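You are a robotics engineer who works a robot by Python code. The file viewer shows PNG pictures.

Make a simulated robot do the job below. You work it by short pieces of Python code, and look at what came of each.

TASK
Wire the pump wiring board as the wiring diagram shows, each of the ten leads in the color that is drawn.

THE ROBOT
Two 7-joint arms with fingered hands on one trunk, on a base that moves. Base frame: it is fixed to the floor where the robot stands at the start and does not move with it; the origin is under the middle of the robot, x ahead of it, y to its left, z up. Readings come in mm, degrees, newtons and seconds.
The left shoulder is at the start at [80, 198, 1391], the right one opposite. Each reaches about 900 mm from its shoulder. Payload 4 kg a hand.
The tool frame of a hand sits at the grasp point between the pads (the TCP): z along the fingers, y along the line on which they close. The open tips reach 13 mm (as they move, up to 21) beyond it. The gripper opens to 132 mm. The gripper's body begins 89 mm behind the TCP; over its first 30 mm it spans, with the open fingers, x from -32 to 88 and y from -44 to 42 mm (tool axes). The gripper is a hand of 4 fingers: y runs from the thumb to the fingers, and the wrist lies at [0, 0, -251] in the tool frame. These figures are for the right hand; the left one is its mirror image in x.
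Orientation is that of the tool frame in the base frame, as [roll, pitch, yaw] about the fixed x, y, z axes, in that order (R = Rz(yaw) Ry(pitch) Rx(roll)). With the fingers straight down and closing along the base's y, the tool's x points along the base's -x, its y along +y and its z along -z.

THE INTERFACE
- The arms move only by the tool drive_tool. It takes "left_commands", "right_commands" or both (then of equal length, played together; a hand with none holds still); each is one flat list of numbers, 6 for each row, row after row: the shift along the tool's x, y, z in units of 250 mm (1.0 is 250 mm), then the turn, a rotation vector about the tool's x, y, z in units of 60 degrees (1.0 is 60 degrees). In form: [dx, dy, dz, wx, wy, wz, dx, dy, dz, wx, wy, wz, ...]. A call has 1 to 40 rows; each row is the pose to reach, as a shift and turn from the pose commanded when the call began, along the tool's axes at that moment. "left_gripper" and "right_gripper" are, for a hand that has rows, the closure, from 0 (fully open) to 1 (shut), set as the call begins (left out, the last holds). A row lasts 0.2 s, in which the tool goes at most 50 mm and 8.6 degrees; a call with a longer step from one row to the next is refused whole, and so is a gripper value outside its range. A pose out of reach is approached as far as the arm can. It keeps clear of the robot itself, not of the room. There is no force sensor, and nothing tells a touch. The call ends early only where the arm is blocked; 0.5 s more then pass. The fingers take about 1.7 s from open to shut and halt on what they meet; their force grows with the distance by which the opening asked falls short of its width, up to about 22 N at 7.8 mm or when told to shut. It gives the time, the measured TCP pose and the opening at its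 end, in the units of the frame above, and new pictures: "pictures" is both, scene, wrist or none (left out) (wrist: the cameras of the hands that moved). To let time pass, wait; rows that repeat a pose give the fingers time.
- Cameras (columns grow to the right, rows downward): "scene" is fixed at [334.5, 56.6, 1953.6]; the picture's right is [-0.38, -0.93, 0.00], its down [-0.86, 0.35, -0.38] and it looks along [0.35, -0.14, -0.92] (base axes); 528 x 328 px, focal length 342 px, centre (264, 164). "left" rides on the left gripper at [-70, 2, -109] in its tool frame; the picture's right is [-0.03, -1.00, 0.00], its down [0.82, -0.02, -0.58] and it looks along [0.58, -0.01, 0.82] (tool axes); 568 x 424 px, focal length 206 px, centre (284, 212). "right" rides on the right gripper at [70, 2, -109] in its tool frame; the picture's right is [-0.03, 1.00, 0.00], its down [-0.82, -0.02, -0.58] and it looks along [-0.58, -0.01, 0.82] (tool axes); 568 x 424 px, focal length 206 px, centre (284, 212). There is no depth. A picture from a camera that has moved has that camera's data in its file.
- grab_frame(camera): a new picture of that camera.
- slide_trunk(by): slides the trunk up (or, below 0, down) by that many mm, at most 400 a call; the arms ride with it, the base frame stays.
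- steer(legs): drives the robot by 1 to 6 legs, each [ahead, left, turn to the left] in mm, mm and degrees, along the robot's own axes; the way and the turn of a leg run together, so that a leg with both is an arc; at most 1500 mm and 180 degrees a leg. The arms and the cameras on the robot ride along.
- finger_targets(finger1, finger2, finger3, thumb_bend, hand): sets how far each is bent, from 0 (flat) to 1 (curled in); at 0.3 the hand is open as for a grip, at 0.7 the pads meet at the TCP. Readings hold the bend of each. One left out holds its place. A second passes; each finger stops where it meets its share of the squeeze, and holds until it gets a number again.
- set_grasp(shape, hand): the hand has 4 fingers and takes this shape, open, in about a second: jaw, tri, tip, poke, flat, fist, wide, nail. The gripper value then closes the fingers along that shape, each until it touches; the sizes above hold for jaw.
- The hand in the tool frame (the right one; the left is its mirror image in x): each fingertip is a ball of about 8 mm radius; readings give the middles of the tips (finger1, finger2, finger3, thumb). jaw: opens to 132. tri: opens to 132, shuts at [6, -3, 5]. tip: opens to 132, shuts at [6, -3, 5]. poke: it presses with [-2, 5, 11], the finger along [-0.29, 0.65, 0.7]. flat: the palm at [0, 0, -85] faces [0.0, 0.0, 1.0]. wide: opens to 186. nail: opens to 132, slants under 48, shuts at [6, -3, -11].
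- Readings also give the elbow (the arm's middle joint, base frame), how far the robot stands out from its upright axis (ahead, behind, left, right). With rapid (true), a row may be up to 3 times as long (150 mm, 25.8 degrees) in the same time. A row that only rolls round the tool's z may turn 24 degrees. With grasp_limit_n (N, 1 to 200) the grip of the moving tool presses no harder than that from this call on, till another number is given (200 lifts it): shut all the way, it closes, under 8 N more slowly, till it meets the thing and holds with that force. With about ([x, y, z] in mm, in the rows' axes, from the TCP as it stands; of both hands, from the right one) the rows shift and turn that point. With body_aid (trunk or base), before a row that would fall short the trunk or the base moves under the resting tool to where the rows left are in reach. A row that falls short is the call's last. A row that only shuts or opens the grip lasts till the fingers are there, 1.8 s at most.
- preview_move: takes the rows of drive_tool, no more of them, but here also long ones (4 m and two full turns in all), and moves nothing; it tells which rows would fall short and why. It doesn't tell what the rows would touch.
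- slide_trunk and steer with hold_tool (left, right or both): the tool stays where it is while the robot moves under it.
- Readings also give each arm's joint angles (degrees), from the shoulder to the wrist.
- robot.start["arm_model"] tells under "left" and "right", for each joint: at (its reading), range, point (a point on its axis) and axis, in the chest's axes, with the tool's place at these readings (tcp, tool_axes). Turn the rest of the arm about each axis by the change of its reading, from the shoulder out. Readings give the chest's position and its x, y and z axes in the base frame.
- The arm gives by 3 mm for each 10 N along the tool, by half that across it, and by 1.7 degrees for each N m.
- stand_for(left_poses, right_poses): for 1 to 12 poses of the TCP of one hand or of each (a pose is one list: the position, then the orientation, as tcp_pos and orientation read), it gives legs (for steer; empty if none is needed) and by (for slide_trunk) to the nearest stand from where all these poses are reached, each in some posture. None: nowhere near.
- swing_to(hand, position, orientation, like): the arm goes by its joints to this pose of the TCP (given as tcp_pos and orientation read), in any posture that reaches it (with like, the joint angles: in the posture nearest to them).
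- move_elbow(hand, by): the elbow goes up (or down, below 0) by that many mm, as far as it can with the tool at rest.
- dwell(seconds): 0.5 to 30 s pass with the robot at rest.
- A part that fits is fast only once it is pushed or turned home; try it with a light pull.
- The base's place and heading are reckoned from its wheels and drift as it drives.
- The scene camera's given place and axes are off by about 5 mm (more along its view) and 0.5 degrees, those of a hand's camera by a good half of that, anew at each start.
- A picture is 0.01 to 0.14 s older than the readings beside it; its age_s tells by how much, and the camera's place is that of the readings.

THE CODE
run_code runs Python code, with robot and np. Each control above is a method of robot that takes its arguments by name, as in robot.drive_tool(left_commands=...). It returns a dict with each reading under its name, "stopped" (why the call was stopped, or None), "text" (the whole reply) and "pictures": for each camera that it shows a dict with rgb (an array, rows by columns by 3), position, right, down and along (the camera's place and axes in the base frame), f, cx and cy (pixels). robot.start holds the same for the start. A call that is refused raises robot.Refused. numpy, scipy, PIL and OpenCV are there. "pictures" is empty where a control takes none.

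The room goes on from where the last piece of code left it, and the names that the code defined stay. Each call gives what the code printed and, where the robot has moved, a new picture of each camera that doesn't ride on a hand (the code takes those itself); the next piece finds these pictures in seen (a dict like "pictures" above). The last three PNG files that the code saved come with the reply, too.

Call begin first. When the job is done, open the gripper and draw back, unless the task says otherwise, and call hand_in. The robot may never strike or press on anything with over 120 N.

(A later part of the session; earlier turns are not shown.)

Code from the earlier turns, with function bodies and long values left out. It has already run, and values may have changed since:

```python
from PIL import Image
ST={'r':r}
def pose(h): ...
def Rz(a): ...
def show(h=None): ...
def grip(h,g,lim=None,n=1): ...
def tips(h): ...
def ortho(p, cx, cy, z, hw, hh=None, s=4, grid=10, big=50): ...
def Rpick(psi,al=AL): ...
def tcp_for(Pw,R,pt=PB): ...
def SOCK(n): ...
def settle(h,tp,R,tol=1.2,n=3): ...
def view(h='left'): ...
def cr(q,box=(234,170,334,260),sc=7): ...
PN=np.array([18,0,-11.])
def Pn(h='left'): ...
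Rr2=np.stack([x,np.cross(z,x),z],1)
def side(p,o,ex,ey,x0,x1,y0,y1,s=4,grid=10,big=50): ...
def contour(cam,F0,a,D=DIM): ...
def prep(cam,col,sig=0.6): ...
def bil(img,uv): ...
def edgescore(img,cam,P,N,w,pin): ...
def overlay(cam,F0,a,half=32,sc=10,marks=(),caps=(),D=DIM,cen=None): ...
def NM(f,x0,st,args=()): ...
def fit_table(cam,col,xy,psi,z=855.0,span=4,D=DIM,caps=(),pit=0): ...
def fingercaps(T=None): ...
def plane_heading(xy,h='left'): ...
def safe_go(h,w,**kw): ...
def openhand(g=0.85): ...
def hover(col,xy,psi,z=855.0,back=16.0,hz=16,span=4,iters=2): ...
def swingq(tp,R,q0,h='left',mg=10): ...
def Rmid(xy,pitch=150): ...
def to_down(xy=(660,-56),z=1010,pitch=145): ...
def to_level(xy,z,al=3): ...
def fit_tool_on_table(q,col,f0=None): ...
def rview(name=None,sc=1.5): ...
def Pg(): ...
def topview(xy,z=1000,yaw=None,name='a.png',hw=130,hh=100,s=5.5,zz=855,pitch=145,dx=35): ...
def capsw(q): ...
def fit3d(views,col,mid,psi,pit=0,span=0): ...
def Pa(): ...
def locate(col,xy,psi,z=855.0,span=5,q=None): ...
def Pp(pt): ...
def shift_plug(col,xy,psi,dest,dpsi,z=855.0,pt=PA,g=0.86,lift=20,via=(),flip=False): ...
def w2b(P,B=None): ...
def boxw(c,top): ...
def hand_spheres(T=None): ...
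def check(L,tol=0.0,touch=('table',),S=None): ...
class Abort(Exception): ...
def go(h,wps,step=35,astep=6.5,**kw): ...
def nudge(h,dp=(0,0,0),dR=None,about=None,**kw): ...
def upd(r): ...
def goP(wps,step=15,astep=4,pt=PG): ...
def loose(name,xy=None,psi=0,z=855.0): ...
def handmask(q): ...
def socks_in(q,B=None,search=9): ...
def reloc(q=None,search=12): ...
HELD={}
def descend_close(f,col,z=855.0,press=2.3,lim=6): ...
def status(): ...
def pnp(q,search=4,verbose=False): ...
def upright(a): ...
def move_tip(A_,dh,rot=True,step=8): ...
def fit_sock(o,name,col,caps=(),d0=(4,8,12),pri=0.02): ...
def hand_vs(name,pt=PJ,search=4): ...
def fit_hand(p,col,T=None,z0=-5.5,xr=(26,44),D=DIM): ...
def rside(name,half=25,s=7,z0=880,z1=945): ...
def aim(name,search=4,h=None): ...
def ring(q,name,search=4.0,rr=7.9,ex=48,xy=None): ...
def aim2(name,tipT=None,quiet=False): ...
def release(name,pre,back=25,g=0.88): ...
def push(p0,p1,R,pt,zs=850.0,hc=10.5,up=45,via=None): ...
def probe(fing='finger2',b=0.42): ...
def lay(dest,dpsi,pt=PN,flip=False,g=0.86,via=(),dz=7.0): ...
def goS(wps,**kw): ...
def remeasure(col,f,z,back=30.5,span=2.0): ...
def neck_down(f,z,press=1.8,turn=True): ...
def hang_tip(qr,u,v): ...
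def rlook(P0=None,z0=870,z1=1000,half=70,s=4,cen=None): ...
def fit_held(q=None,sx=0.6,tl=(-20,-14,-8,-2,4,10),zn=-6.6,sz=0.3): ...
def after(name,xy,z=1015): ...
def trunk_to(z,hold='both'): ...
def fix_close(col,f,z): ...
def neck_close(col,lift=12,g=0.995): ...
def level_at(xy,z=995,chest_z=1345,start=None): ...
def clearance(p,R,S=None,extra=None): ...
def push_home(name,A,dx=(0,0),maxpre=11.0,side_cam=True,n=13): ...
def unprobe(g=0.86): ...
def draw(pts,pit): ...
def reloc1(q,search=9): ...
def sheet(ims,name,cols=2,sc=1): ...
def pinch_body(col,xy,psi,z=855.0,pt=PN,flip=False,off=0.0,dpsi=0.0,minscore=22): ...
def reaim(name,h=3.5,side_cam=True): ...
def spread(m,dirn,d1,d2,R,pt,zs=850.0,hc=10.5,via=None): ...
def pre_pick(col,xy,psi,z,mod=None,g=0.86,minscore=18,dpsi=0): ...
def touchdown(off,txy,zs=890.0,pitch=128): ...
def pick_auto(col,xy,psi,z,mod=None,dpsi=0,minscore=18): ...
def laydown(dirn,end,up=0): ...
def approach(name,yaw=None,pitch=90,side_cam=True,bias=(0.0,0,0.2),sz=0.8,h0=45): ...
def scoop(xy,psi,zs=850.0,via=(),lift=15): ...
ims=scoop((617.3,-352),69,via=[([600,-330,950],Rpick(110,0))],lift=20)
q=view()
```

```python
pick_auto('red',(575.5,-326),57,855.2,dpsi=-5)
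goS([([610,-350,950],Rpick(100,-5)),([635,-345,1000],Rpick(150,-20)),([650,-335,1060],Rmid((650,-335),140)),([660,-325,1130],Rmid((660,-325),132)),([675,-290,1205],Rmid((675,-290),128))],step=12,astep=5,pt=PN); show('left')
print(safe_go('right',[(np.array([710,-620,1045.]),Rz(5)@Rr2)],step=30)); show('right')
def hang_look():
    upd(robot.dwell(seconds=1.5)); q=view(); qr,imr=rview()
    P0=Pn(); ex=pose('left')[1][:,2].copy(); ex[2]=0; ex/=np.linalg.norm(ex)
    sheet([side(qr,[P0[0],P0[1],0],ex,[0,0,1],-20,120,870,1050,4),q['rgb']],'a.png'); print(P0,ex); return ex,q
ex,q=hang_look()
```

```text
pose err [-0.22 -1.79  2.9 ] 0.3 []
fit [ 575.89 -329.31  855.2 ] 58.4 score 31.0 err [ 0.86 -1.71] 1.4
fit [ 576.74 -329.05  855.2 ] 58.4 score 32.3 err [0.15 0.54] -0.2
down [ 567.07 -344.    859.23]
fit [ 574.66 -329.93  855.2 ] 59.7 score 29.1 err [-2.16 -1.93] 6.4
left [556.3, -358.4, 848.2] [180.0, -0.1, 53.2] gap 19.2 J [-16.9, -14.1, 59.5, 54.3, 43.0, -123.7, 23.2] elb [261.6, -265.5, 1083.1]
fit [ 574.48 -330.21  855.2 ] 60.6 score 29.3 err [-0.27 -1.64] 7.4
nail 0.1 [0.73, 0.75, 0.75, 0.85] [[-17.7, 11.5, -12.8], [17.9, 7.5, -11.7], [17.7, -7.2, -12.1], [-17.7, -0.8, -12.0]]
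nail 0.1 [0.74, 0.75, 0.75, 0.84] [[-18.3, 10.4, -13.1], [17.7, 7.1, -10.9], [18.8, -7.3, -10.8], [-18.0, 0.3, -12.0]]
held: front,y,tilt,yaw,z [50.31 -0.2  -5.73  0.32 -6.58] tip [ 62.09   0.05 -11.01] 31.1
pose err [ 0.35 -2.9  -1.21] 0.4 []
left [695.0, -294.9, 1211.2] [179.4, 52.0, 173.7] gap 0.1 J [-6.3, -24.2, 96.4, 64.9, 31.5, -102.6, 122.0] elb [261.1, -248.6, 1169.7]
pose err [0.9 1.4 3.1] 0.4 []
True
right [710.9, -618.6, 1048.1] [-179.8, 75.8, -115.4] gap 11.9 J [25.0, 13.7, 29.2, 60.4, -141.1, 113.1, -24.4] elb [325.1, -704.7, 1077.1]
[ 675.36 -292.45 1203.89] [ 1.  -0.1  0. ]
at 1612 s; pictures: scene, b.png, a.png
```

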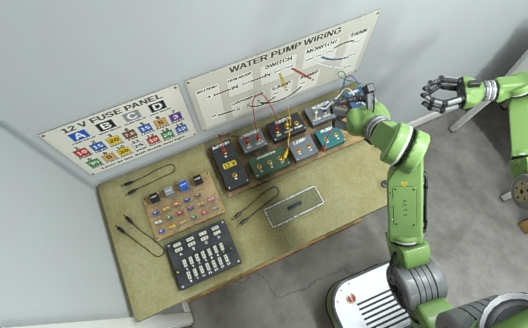

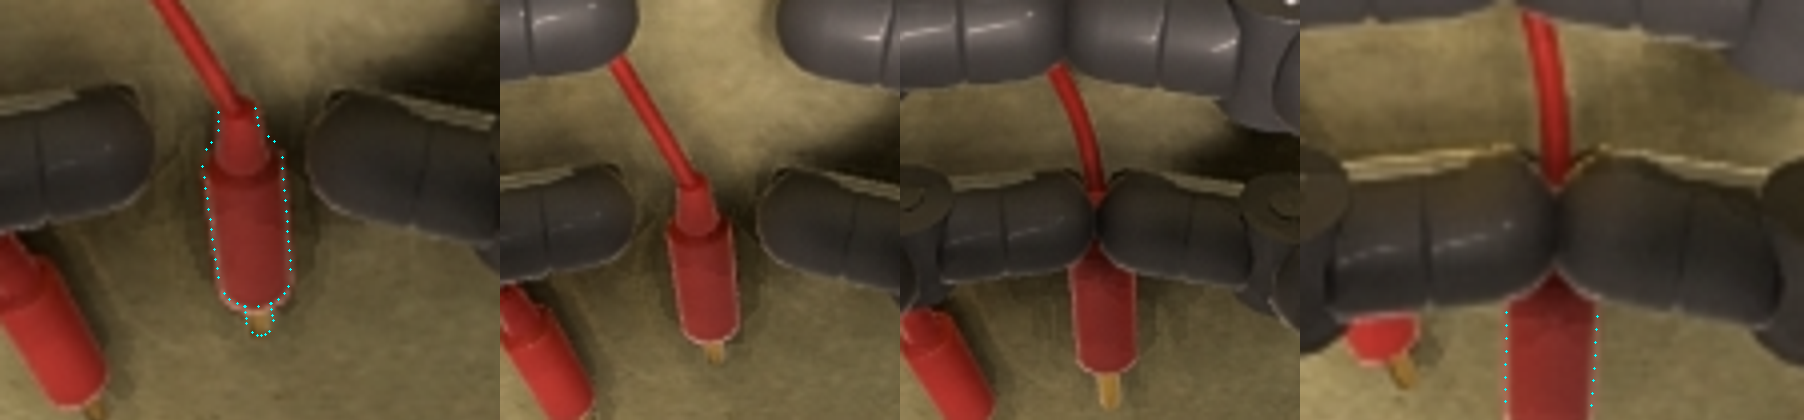

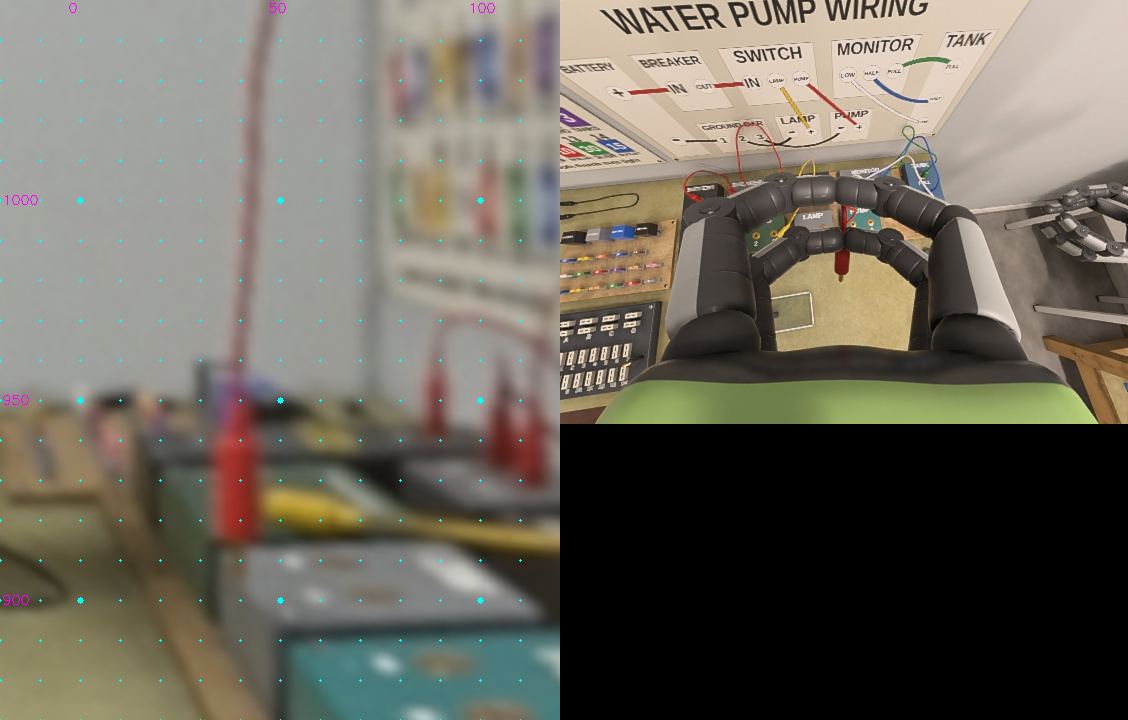

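```python
upd(robot.slide_trunk(by=45,hold_tool='right')); show('left'); print(ST['r']['chest position'])
touchdown(np.r_[ex[:2]*39.5,-301+2],(737,-212))
```

```text
left [694.9, -293.4, 1256.4] [179.4, 52.0, 173.7] gap 0.1 J [-6.2, -23.9, 96.0, 65.5, 31.8, -103.2, 122.2] elb [263.0, -248.0, 1208.2]
[84.5, -437.0, 1382.2]
P [ 697.58 -214.49 1191.  ]
left [718.5, -214.4, 1198.1] [-179.9, 51.9, -176.9] gap 0.1 J [2.0, -19.4, 82.6, 70.1, 29.0, -97.5, 120.5] elb [271.7, -234.5, 1170.1]
at 1621 s; pictures: scene, a.png
```

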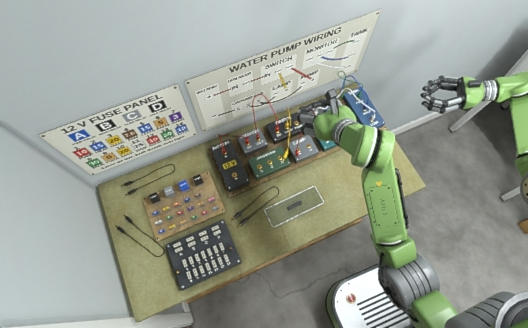

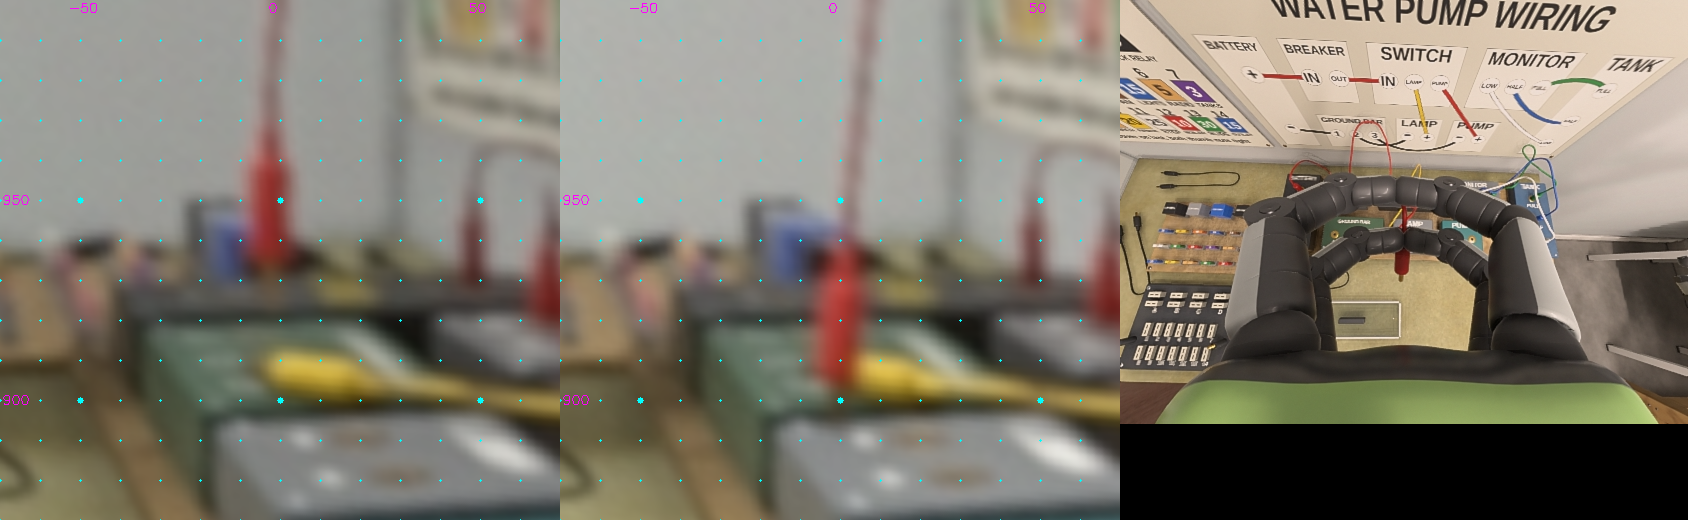

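```python
laydown(-55,[748,-345,1005],up=0)
upd(robot.dwell(seconds=0.5)); im0=rlook(cen=(750,-230,0))
o=fit_held(sx=1.2,sz=0.8)
print(safe_go('right',[(np.array([690,-545,1003.]),Rr2)],step=25)); show('right')
sheet([im0,o['im'],o['q']['rgb']],'b.png',cols=3)
A=approach('P+',pitch=91)
```

```text
pose err [-1.99  0.66  3.33] 0.2 []
left [759.3, -348.3, 1021.2] [176.0, 87.1, 165.6] gap 0.1 J [-10.5, -16.5, 38.8, 67.7, 1.8, -3.4, 89.7] elb [211.4, -246.6, 1070.7]
held: front,y,tilt,yaw,z [50.32 -0.18 -4.64  1.37 -6.43] tip [ 62.16   0.87 -10.02] 44.5
True
right [689.6, -545.6, 1000.6] [178.8, 75.9, -122.1] gap 11.9 J [16.9, -1.8, 32.7, 62.8, -132.9, 92.3, -20.1] elb [268.0, -666.0, 1078.4]
clear at home [(20.2, 'pump', [18.0, 44.0, -47.0]), (30.1, 'lamp', [18.0, 46.0, -65.0]), (41.2, 'table', [0.0, 0.0, -245.0])]
left [769.5, -370.7, 970.7] [-166.8, 88.8, -179.2] gap 0.1 J [-12.5, -7.5, 29.9, 57.5, -1.8, 10.5, 86.9] elb [236.7, -254.1, 1066.7]
held: front,y,tilt,yaw,z [50.42  0.15 -4.9   0.76 -6.23] tip [ 62.25   0.73 -10.02] 43.3
AIM P+ ring [1.7 1.8] 65 | tip err [-0.3  4.4] h 19.3 | neck err [-4.3  5.6] h 63.5
AIM P+ ring [0.1 1.4] 62 | tip err [ 1.1 -0.3] h 8.0 | neck err [-2.9  0.9] h 52.2
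AIM P+ ring [-0.9  2.2] 57 | tip err [ 0.1 -0.3] h 3.1 | neck err [-3.9  0.9] h 47.2
at 1637 s; pictures: scene, b.png, a.png
```

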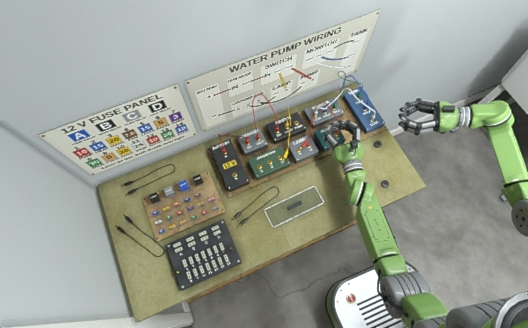

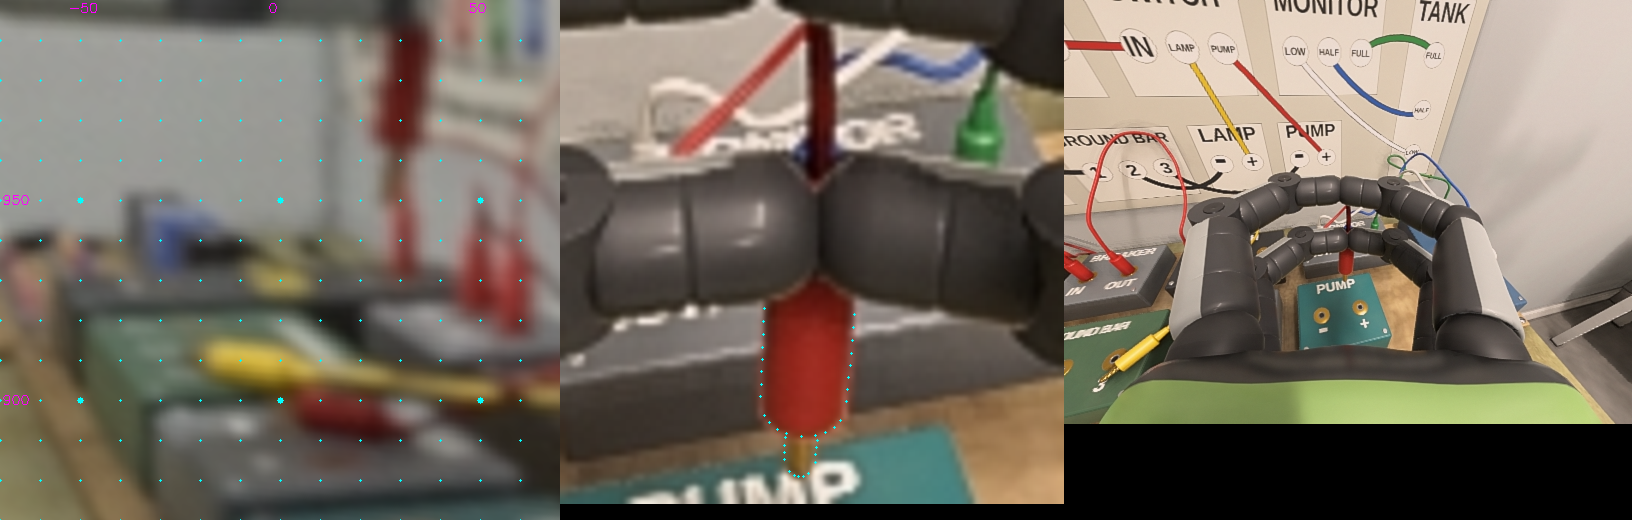

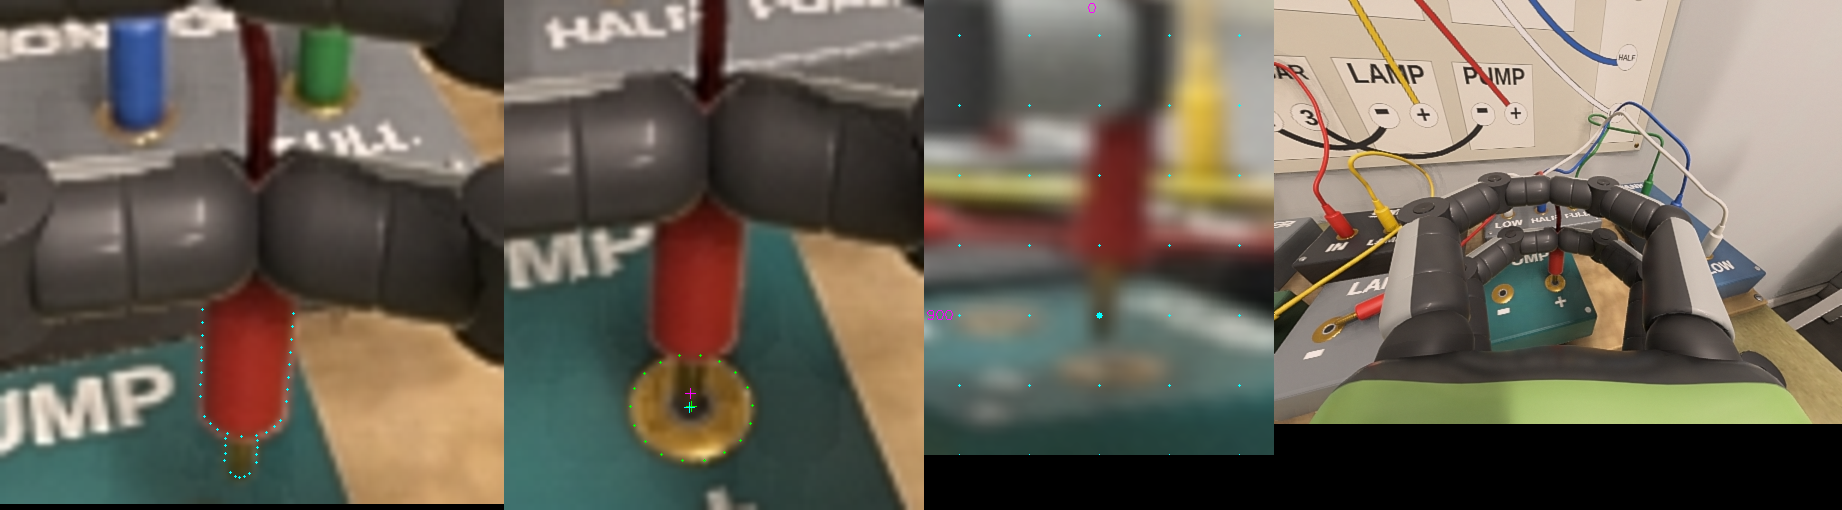

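```python
def after(name,xy,z=1015,back=25):
    q=release(name,ST['pre']); im=cr(q,(234,170,334,280),4)
    p,R=pose('left'); zb=R[:,2].copy(); zb[2]=0
    nudge('left',-zb*back+[0,0,70],step=15)
    if not to_down(xy,z): raise Abort()
    upd(robot.dwell(seconds=0.5)); return im,view()
A=push_home('P+',A,dx=(1.4,-0.3))
if A['ok']:
    im,q=after('P+',(675,-260),z=1025,back=5); show('left'); reloc(q,search=6)
    sheet([im,ortho(q,810,-280,893,120,100,3.5)],'b.png')
```

```text
AIM P+ ring [0.2 2. ] 62 | tip err [-1.5  0.4] h 4.1 | neck err [-5.5  1.6] h 48.2
k 0 depth 3.2 neck h 41.0 pre -1.2 neck err [-6.4  1.8]
k 1 depth 3.8 neck h 40.4 pre 1.2 neck err [-5.3  0.6]
k 2 depth 5.1 neck h 39.1 pre 2.9 neck err [-3.7  0.5]
k 3 depth 6.5 neck h 37.7 pre 4.5 neck err [-3.8 -0.1]
k 4 depth 6.9 neck h 37.3 pre 7.1 neck err [-1.9  0.4]
k 5 depth 8.1 neck h 36.1 pre 8.9 neck err [-1.8  0.5]
k 6 depth 11.8 neck h 32.4 pre 7.4 neck err [0.  0.6]
k 7 depth 12.6 neck h 31.5 pre 9.5 neck err [-0.7  0.5]
k 8 depth 12.6 neck h 31.6 pre 11.0 neck err [-0.5  0.3]
HOME
swing [  -3.  -10.   52.   80.   33. -105.  123.] -> [-2.5, -12.6, 56.6, 77.3, 32.8, -104.4, 122.8]
left [692.5, -261.0, 1028.5] [-180.0, 35.0, 177.5] gap 15.7 J [-2.5, -12.6, 56.7, 77.3, 32.9, -104.4, 122.8] elb [267.8, -240.5, 1108.2]
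reloc 8 B [839.24  17.13   2.22] shift [ 0.22  2.82 -0.08] med res 0.1
at 1655 s; pictures: scene, a.png, b.png
```

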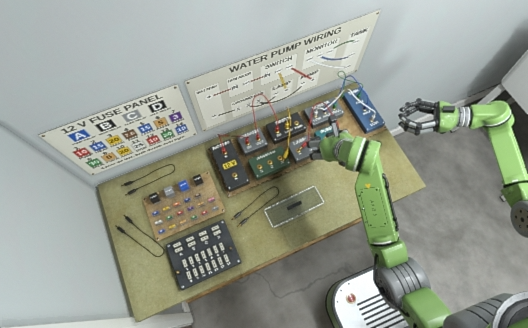

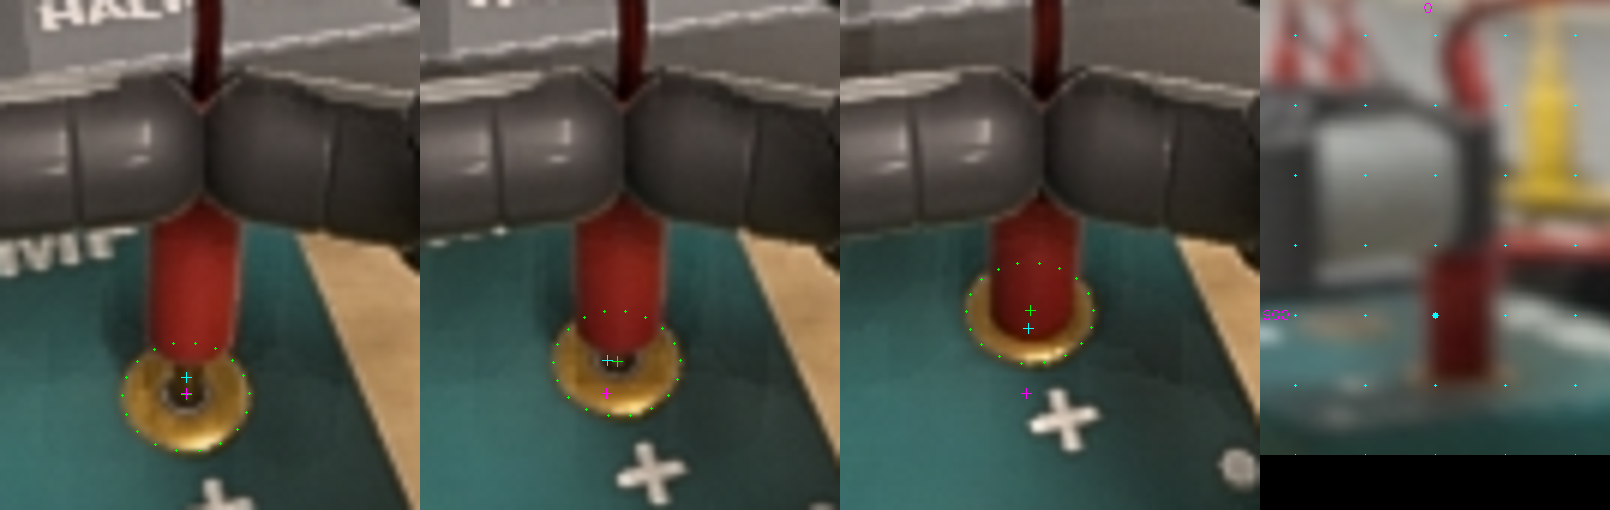

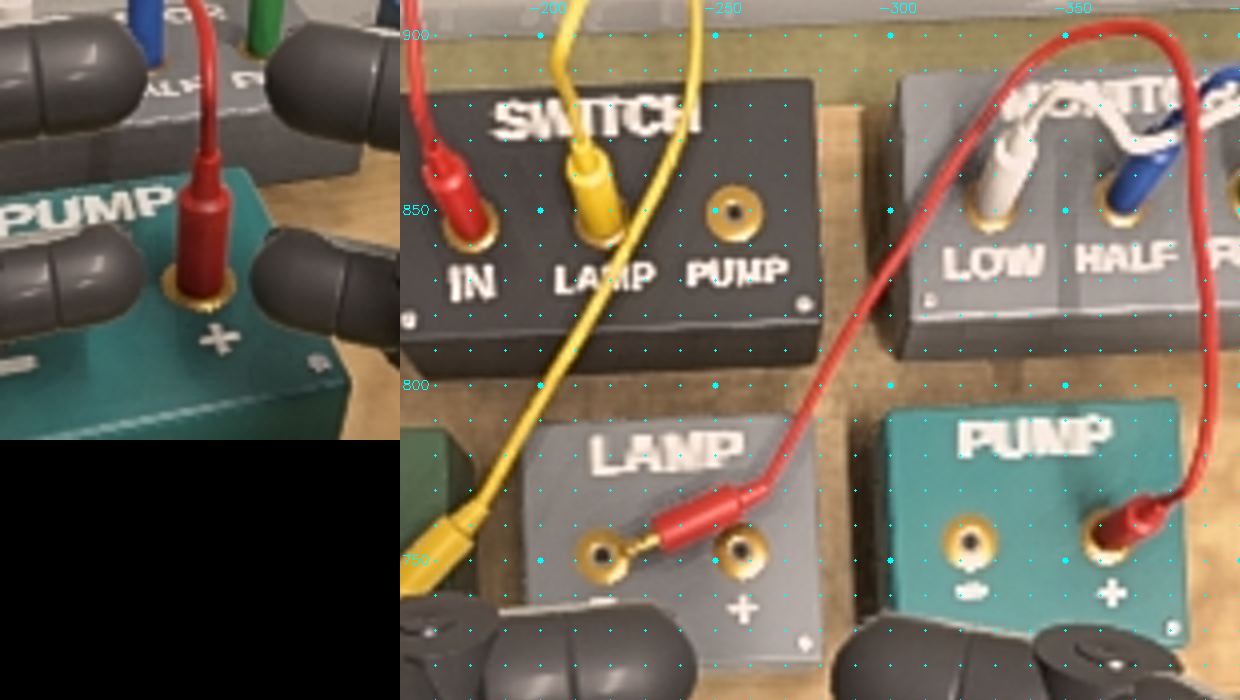

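```python
trunk_to(1275)
pick_auto('red',(762,-245),115,895.3,('lamp','pump','sw'))
level_at((795,-256),z=985,chest_z=1360)
o=fit_held(sx=1.2,sz=0.8); sheet([o['im'],o['q']['rgb'],rview()[1]],'a.png',cols=3)
```

```text
chest z 1284.6
fit [ 761.88 -246.81  895.3 ] 113.5 score 32.6 err [ 1.45 -2.81] -1.5
fit [ 762.74 -248.57  895.3 ] 114.4 score 34.0 err [-0.04  0.41] 0.8
down [ 770.   -263.28  897.47]
fit [ 761.78 -247.82  895.3 ] 115.6 score 32.3 err [-0.12 -0.05] 1.9
left [777.2, -279.8, 886.5] [-179.9, 0.1, 113.6] gap 16.3 J [-3.9, 55.7, 12.2, 25.1, 37.4, -113.6, 64.9] elb [467.2, -258.9, 1161.2]
nail 0.0 [0.75, 0.75, 0.74, 0.84] [[-18.3, 6.1, -8.6], [18.2, 8.3, -12.1], [17.3, -9.3, -11.8], [-18.1, -4.9, -11.4]]
nail 0.0 [0.75, 0.75, 0.75, 0.84] [[-18.1, 4.7, -9.6], [17.8, 6.9, -11.8], [18.7, -7.8, -11.9], [-18.1, -4.9, -10.5]]
held: front,y,tilt,yaw,z [ 50.1   -0.2  -11.64  -0.23  -6.57] tip [ 61.19  -0.38 -15.46] 39.9
pose err [-1.64 -0.12  2.69] 0.2 []
chest z 1354.2
left [808.8, -255.5, 1003.4] [178.2, 87.8, 176.6] gap 0.0 J [-1.8, -3.4, 26.0, 68.3, -0.9, -3.4, 92.5] elb [252.1, -239.8, 1046.2]
nail 0.0 [0.75, 0.75, 0.75, 0.84] [[-18.1, 4.7, -9.6], [17.8, 6.9, -11.8], [17.6, -6.7, -11.4], [-18.1, -4.9, -10.5]]
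held: front,y,tilt,yaw,z [ 50.42  -0.4  -13.51   0.79  -6.59] tip [ 61.18   0.19 -16.97] 46.6
at 1683 s; pictures: scene, b.png, a.png
```

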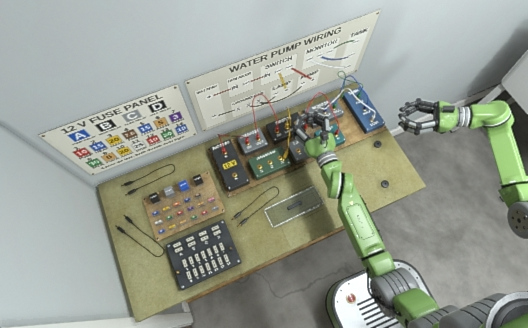

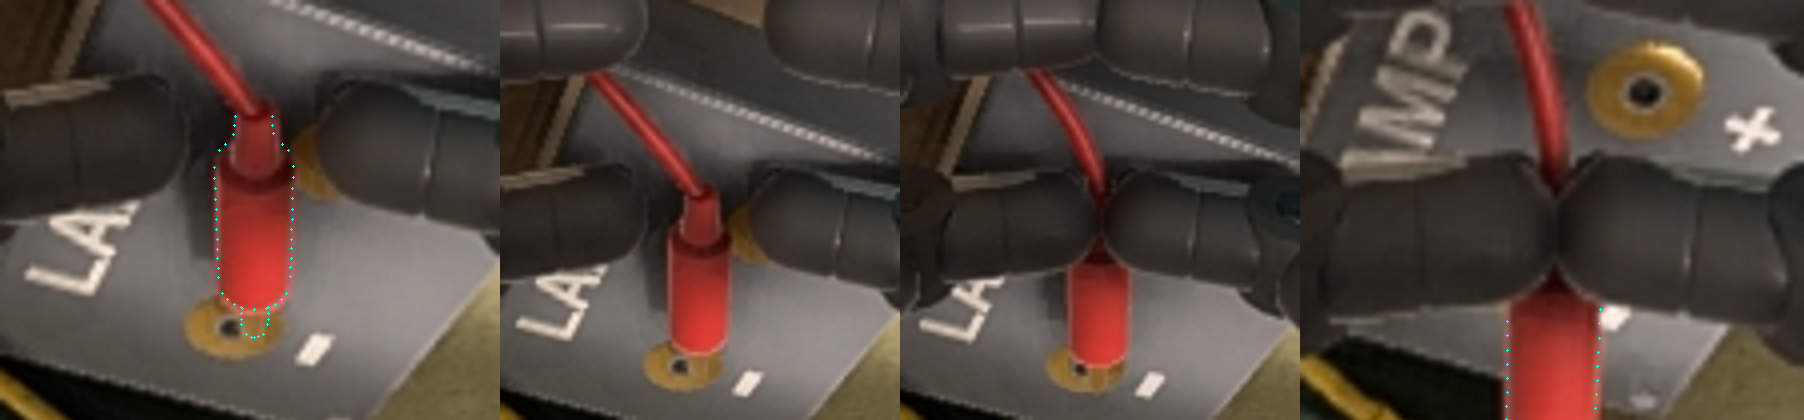

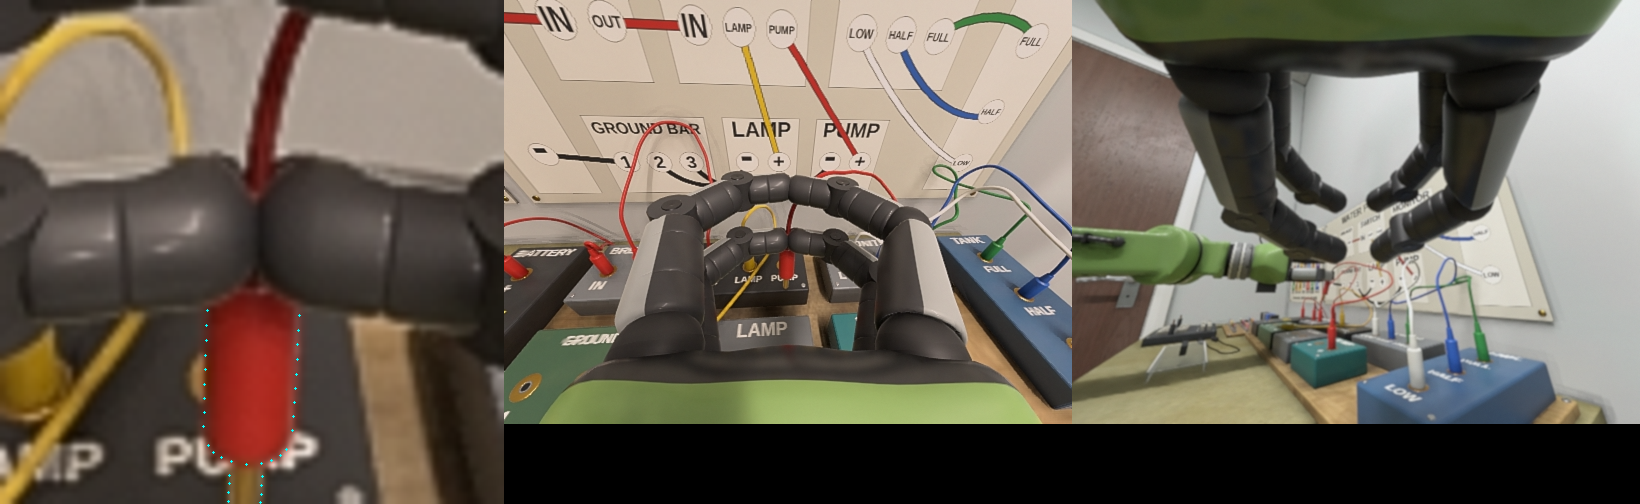

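```python
print(safe_go('right',[(np.array([695,-455,1000.]),Rr2)],step=25)); show('right')
A=approach('SPUMP',yaw=4,pitch=89)
```

```text
True
right [695.5, -455.8, 999.8] [-179.9, 75.2, -120.8] gap 11.9 J [4.5, -5.5, 36.2, 66.5, -131.8, 78.7, -7.8] elb [262.3, -637.9, 1059.1]
clear at home [(4.1, 'plug SLAMP', [18.0, 28.0, -20.0]), (12.5, 'lamp', [26.0, 0.0, -120.0]), (12.6, 'pump', [26.0, -37.0, -120.0])]
NOT REACHABLE left hand would fall short: row 1, 2 (row 1: joint 7 at its end (1 is at the shoulder); short by 21.0 mm and 3.0 degrees; another posture of the arm reaches the last pose; with body_aid the robot looks for a place from which the rows are in reach)
left fingertips at the last pose, as now bent (base frame): [[856.0, -250.0, 987.0], [854.0, -248.0, 951.0], [855.0, -262.0, 951.0], [855.0, -260.0, 987.0]]
Traceback (most recent call last):
  File "code210", line 2, in <module>
    A=approach('SPUMP',yaw=4,pitch=89)
  File "code191", line 4, in approach
    goP([(S+[0,0,h0],R),(S+[0,0,18],R)],step=10,pt=tip); upd(robot.dwell(seconds=0.5)); show('left')
    ~~~^^^^^^^^^^^^^^^^^^^^^^^^^^^^^^^^^^^^^^^^^^^^^^^^
  File "code66", line 66, in goP
    if not safe_go('left',[(tcp_for(P_,R_,pt),R_) for P_,R_ in wps],step=step,astep=astep): raise Abort()
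                                                                                            ^^^^^^^^^^^^^
Abort
at 1685 s; pictures: scene
```

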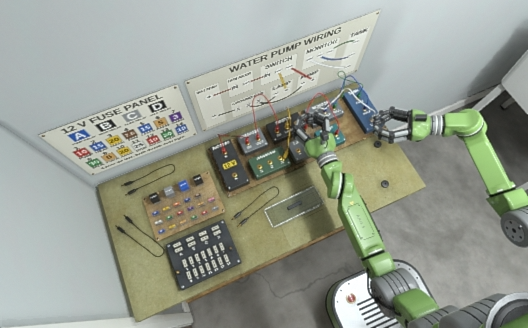

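```python
S=SOCK('SPUMP'); goP([(S+[0,0,40],Rmid(S[:2],89)),(S+[0,0,30],Rmid(S[:2],89))],step=10,pt=HELD['fit']['tip']); show('left')
A=approach('SPUMP',yaw=3,pitch=89,h0=26)
```

```text
left [864.9, -256.3, 982.0] [-5.2, 88.6, -7.1] gap 0.0 J [-1.5, 14.3, 15.3, 50.9, -4.5, 12.6, 88.3] elb [314.5, -240.8, 1061.7]
clear at home [(3.6, 'plug SLAMP', [18.0, 28.0, -20.0]), (12.5, 'lamp', [26.0, -18.0, -120.0]), (12.9, 'pump', [26.0, -37.0, -120.0])]
left [866.8, -255.9, 970.0] [4.8, 89.1, 8.2] gap 0.0 J [-4.1, 14.9, 17.8, 44.4, 24.2, 18.2, 57.4] elb [324.0, -246.4, 1070.7]
held: front,y,tilt,yaw,z [ 50.51  -0.46 -13.54   1.39  -6.5 ] tip [ 61.26   0.59 -16.92] 33.5
AIM SPUMP ring [-0.4 -0.8] 57 | tip err [-1.2 -0.6] h 17.6 | neck err [-10.8  -0.1] h 61.0
AIM SPUMP ring [ 1.  -0.4] 53 | tip err [ 1.3 -0.8] h 8.1 | neck err [-8.3 -0.2] h 51.5
AIM SPUMP ring [-0.3 -0.5] 45 | tip err [-0.4 -1.2] h 3.1 | neck err [-10.   -0.6] h 46.6
AIM SPUMP ring [ 0.8 -0. ] 54 | tip err [0.4 0.1] h 4.5 | neck err [-9.2  0.7] h 47.9
at 1691 s; pictures: scene, a.png
```

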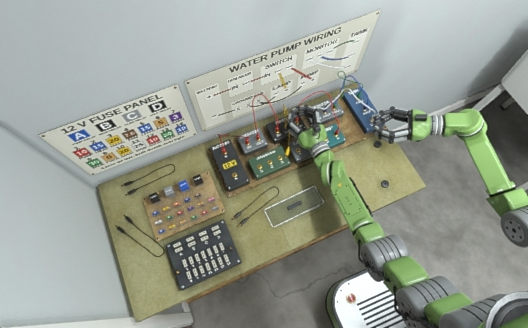

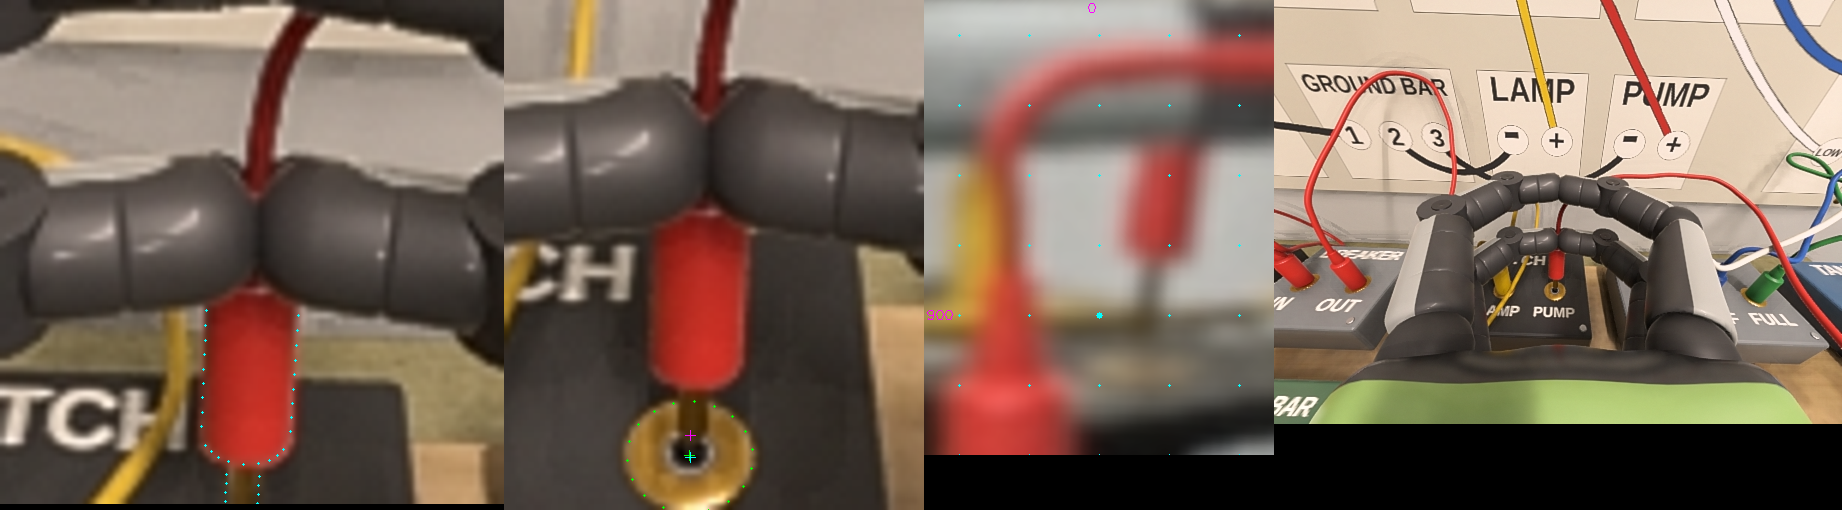

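```python
A=push_home('SPUMP',A,dx=(0,0))
print(A.get('ok'))
import types,inspect
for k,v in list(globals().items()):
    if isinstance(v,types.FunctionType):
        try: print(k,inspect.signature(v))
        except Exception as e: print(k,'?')
```

```text
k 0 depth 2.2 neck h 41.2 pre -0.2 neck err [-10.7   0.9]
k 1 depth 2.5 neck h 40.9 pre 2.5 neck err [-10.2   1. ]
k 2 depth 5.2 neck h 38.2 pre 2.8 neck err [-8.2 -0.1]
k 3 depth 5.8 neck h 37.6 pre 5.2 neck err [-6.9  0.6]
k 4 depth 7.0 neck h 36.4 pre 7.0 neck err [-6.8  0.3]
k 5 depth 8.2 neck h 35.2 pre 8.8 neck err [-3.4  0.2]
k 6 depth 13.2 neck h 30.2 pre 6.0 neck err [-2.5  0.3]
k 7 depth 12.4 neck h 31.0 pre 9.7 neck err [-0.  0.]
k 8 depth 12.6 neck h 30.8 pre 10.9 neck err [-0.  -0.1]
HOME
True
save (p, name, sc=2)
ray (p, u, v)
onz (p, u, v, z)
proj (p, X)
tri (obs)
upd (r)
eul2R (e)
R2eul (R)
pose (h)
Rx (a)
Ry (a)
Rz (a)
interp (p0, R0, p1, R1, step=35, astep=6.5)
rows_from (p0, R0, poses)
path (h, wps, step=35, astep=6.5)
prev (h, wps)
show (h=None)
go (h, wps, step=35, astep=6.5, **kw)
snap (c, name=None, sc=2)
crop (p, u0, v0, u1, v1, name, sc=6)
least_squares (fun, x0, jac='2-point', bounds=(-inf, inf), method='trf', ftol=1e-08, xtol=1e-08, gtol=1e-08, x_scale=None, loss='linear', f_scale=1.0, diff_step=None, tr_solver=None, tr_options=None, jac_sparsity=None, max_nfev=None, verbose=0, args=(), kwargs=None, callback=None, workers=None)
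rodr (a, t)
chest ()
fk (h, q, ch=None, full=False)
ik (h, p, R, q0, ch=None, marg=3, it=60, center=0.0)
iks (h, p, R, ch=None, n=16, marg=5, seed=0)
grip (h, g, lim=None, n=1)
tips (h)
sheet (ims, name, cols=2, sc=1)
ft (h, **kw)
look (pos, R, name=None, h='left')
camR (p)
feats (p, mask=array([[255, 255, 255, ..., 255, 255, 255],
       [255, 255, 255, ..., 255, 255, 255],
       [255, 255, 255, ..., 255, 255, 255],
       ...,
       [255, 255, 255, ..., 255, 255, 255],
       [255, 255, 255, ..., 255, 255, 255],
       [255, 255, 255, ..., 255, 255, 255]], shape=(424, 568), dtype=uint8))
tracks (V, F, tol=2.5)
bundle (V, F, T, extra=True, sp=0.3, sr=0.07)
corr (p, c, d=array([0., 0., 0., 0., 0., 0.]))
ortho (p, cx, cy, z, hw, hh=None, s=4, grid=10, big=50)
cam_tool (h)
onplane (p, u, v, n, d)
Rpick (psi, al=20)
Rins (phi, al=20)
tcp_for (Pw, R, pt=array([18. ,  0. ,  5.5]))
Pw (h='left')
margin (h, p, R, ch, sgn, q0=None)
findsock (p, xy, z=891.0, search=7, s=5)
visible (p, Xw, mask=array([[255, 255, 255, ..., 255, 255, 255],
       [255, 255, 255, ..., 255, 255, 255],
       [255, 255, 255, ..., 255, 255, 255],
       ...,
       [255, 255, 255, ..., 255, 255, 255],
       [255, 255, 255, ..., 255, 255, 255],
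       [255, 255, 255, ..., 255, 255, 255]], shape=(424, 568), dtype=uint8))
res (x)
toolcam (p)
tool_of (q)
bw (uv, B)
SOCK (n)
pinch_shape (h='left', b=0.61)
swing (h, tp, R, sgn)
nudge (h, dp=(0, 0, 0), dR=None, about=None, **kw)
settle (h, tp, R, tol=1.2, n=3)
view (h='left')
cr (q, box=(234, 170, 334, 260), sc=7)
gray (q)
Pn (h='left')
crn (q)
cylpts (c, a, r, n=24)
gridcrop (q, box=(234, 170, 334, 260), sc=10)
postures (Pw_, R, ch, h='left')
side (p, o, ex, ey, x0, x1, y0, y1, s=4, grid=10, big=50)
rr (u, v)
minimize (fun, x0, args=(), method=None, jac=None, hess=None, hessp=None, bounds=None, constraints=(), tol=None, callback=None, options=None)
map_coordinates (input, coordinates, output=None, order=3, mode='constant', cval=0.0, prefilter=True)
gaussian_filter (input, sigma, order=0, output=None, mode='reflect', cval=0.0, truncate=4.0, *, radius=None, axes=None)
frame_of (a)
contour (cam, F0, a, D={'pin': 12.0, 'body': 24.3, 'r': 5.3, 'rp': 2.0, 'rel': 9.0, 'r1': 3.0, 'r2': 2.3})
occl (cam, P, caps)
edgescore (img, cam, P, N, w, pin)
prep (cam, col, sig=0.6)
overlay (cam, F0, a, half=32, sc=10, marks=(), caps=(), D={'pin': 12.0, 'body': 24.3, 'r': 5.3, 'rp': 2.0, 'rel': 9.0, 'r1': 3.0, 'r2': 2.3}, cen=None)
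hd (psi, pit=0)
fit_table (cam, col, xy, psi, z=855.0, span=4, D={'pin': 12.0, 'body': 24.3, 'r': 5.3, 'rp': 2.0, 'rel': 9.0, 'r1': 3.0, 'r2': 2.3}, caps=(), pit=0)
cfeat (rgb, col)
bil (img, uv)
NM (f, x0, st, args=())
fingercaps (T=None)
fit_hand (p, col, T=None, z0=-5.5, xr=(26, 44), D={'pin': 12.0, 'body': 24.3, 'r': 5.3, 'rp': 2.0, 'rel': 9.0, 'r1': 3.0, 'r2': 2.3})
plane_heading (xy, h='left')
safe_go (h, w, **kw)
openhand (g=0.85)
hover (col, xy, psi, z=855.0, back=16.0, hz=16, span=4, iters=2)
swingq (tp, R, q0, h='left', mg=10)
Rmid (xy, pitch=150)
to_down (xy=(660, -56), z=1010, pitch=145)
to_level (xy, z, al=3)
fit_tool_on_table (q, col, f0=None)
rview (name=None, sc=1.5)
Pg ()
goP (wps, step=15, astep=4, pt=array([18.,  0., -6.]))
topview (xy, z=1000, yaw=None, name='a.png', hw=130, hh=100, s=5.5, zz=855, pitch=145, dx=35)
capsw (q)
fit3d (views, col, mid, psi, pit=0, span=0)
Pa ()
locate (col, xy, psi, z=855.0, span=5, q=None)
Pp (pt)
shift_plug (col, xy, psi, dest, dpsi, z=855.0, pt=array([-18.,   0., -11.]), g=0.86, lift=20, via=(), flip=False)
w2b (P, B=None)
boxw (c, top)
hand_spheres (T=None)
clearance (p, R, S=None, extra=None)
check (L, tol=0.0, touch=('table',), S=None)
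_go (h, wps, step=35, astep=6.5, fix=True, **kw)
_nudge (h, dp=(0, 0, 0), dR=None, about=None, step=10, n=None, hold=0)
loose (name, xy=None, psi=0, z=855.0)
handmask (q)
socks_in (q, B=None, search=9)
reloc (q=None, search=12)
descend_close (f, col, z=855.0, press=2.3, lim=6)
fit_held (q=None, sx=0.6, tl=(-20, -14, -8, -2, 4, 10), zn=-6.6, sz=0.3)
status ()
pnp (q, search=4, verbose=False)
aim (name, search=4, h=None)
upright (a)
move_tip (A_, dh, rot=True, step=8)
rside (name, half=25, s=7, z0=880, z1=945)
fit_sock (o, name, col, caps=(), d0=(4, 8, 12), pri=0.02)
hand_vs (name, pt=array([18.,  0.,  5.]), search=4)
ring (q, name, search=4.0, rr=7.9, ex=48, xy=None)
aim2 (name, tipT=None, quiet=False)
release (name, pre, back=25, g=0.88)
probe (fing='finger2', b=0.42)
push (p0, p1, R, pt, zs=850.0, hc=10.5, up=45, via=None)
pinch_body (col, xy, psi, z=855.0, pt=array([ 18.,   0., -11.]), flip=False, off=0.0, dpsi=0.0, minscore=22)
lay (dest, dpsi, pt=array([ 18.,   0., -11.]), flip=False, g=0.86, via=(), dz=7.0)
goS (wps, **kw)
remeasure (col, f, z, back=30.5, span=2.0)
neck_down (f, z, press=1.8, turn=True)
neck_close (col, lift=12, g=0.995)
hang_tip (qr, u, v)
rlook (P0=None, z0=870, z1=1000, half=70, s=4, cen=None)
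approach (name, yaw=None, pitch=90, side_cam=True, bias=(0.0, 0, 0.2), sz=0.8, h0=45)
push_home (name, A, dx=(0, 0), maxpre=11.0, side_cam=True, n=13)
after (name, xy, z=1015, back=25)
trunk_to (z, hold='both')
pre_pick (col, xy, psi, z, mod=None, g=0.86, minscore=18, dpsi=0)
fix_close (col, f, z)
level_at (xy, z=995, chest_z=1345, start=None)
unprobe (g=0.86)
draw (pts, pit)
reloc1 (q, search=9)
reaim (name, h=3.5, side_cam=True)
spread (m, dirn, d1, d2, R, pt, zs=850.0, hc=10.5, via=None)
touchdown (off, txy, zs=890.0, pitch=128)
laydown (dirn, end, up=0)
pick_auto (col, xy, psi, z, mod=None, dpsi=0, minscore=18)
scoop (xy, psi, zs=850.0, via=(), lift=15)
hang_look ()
at 1700 s; pictures: scene, a.png
```

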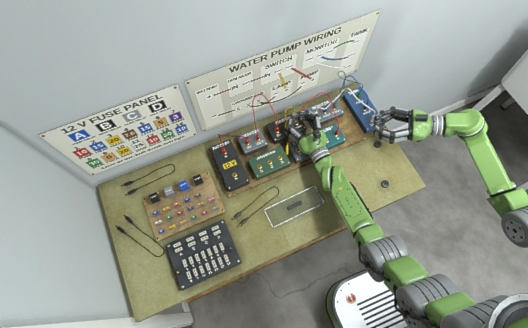

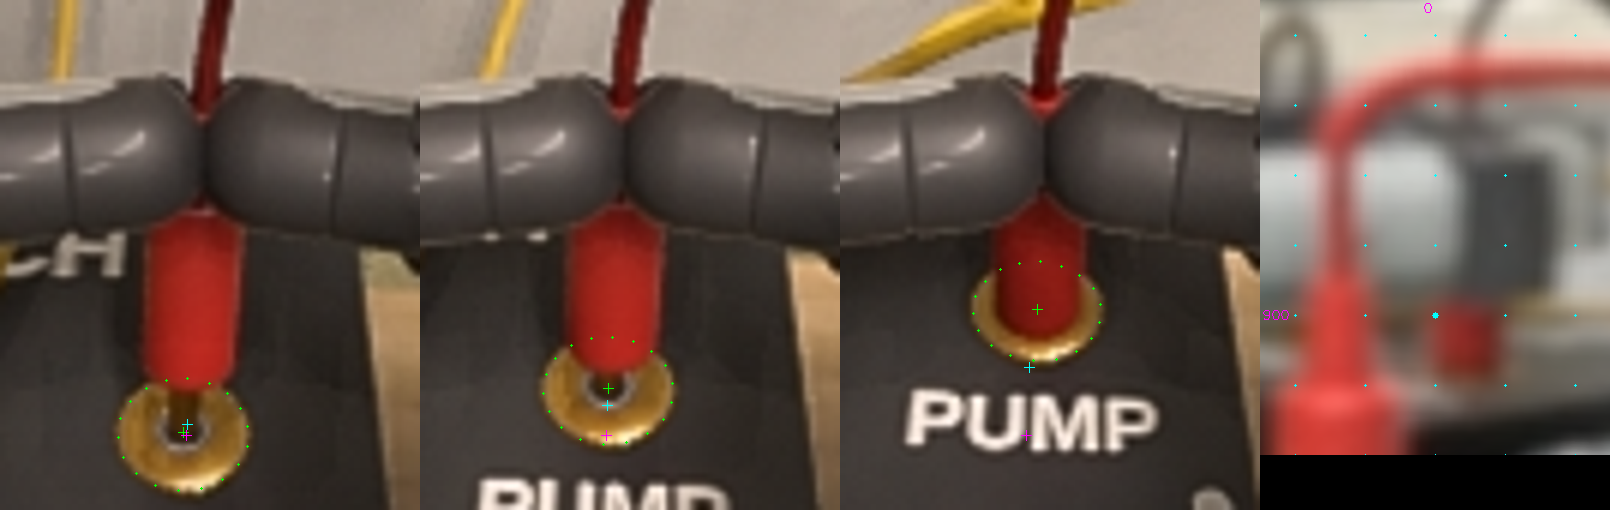

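```python
im,q=after('SPUMP',(690,-190))
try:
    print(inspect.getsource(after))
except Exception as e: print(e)
status()
```

```text
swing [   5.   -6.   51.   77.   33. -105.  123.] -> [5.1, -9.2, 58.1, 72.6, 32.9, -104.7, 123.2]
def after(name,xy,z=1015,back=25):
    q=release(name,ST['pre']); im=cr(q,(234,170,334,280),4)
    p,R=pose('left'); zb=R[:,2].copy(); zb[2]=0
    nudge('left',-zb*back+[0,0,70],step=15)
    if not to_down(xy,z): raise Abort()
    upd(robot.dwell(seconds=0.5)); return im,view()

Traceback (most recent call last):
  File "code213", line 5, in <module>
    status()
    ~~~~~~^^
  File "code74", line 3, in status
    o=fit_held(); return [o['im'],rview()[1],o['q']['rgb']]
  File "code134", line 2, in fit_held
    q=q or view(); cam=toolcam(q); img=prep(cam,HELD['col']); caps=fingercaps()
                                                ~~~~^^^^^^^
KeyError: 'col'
at 1709 s; pictures: scene
```

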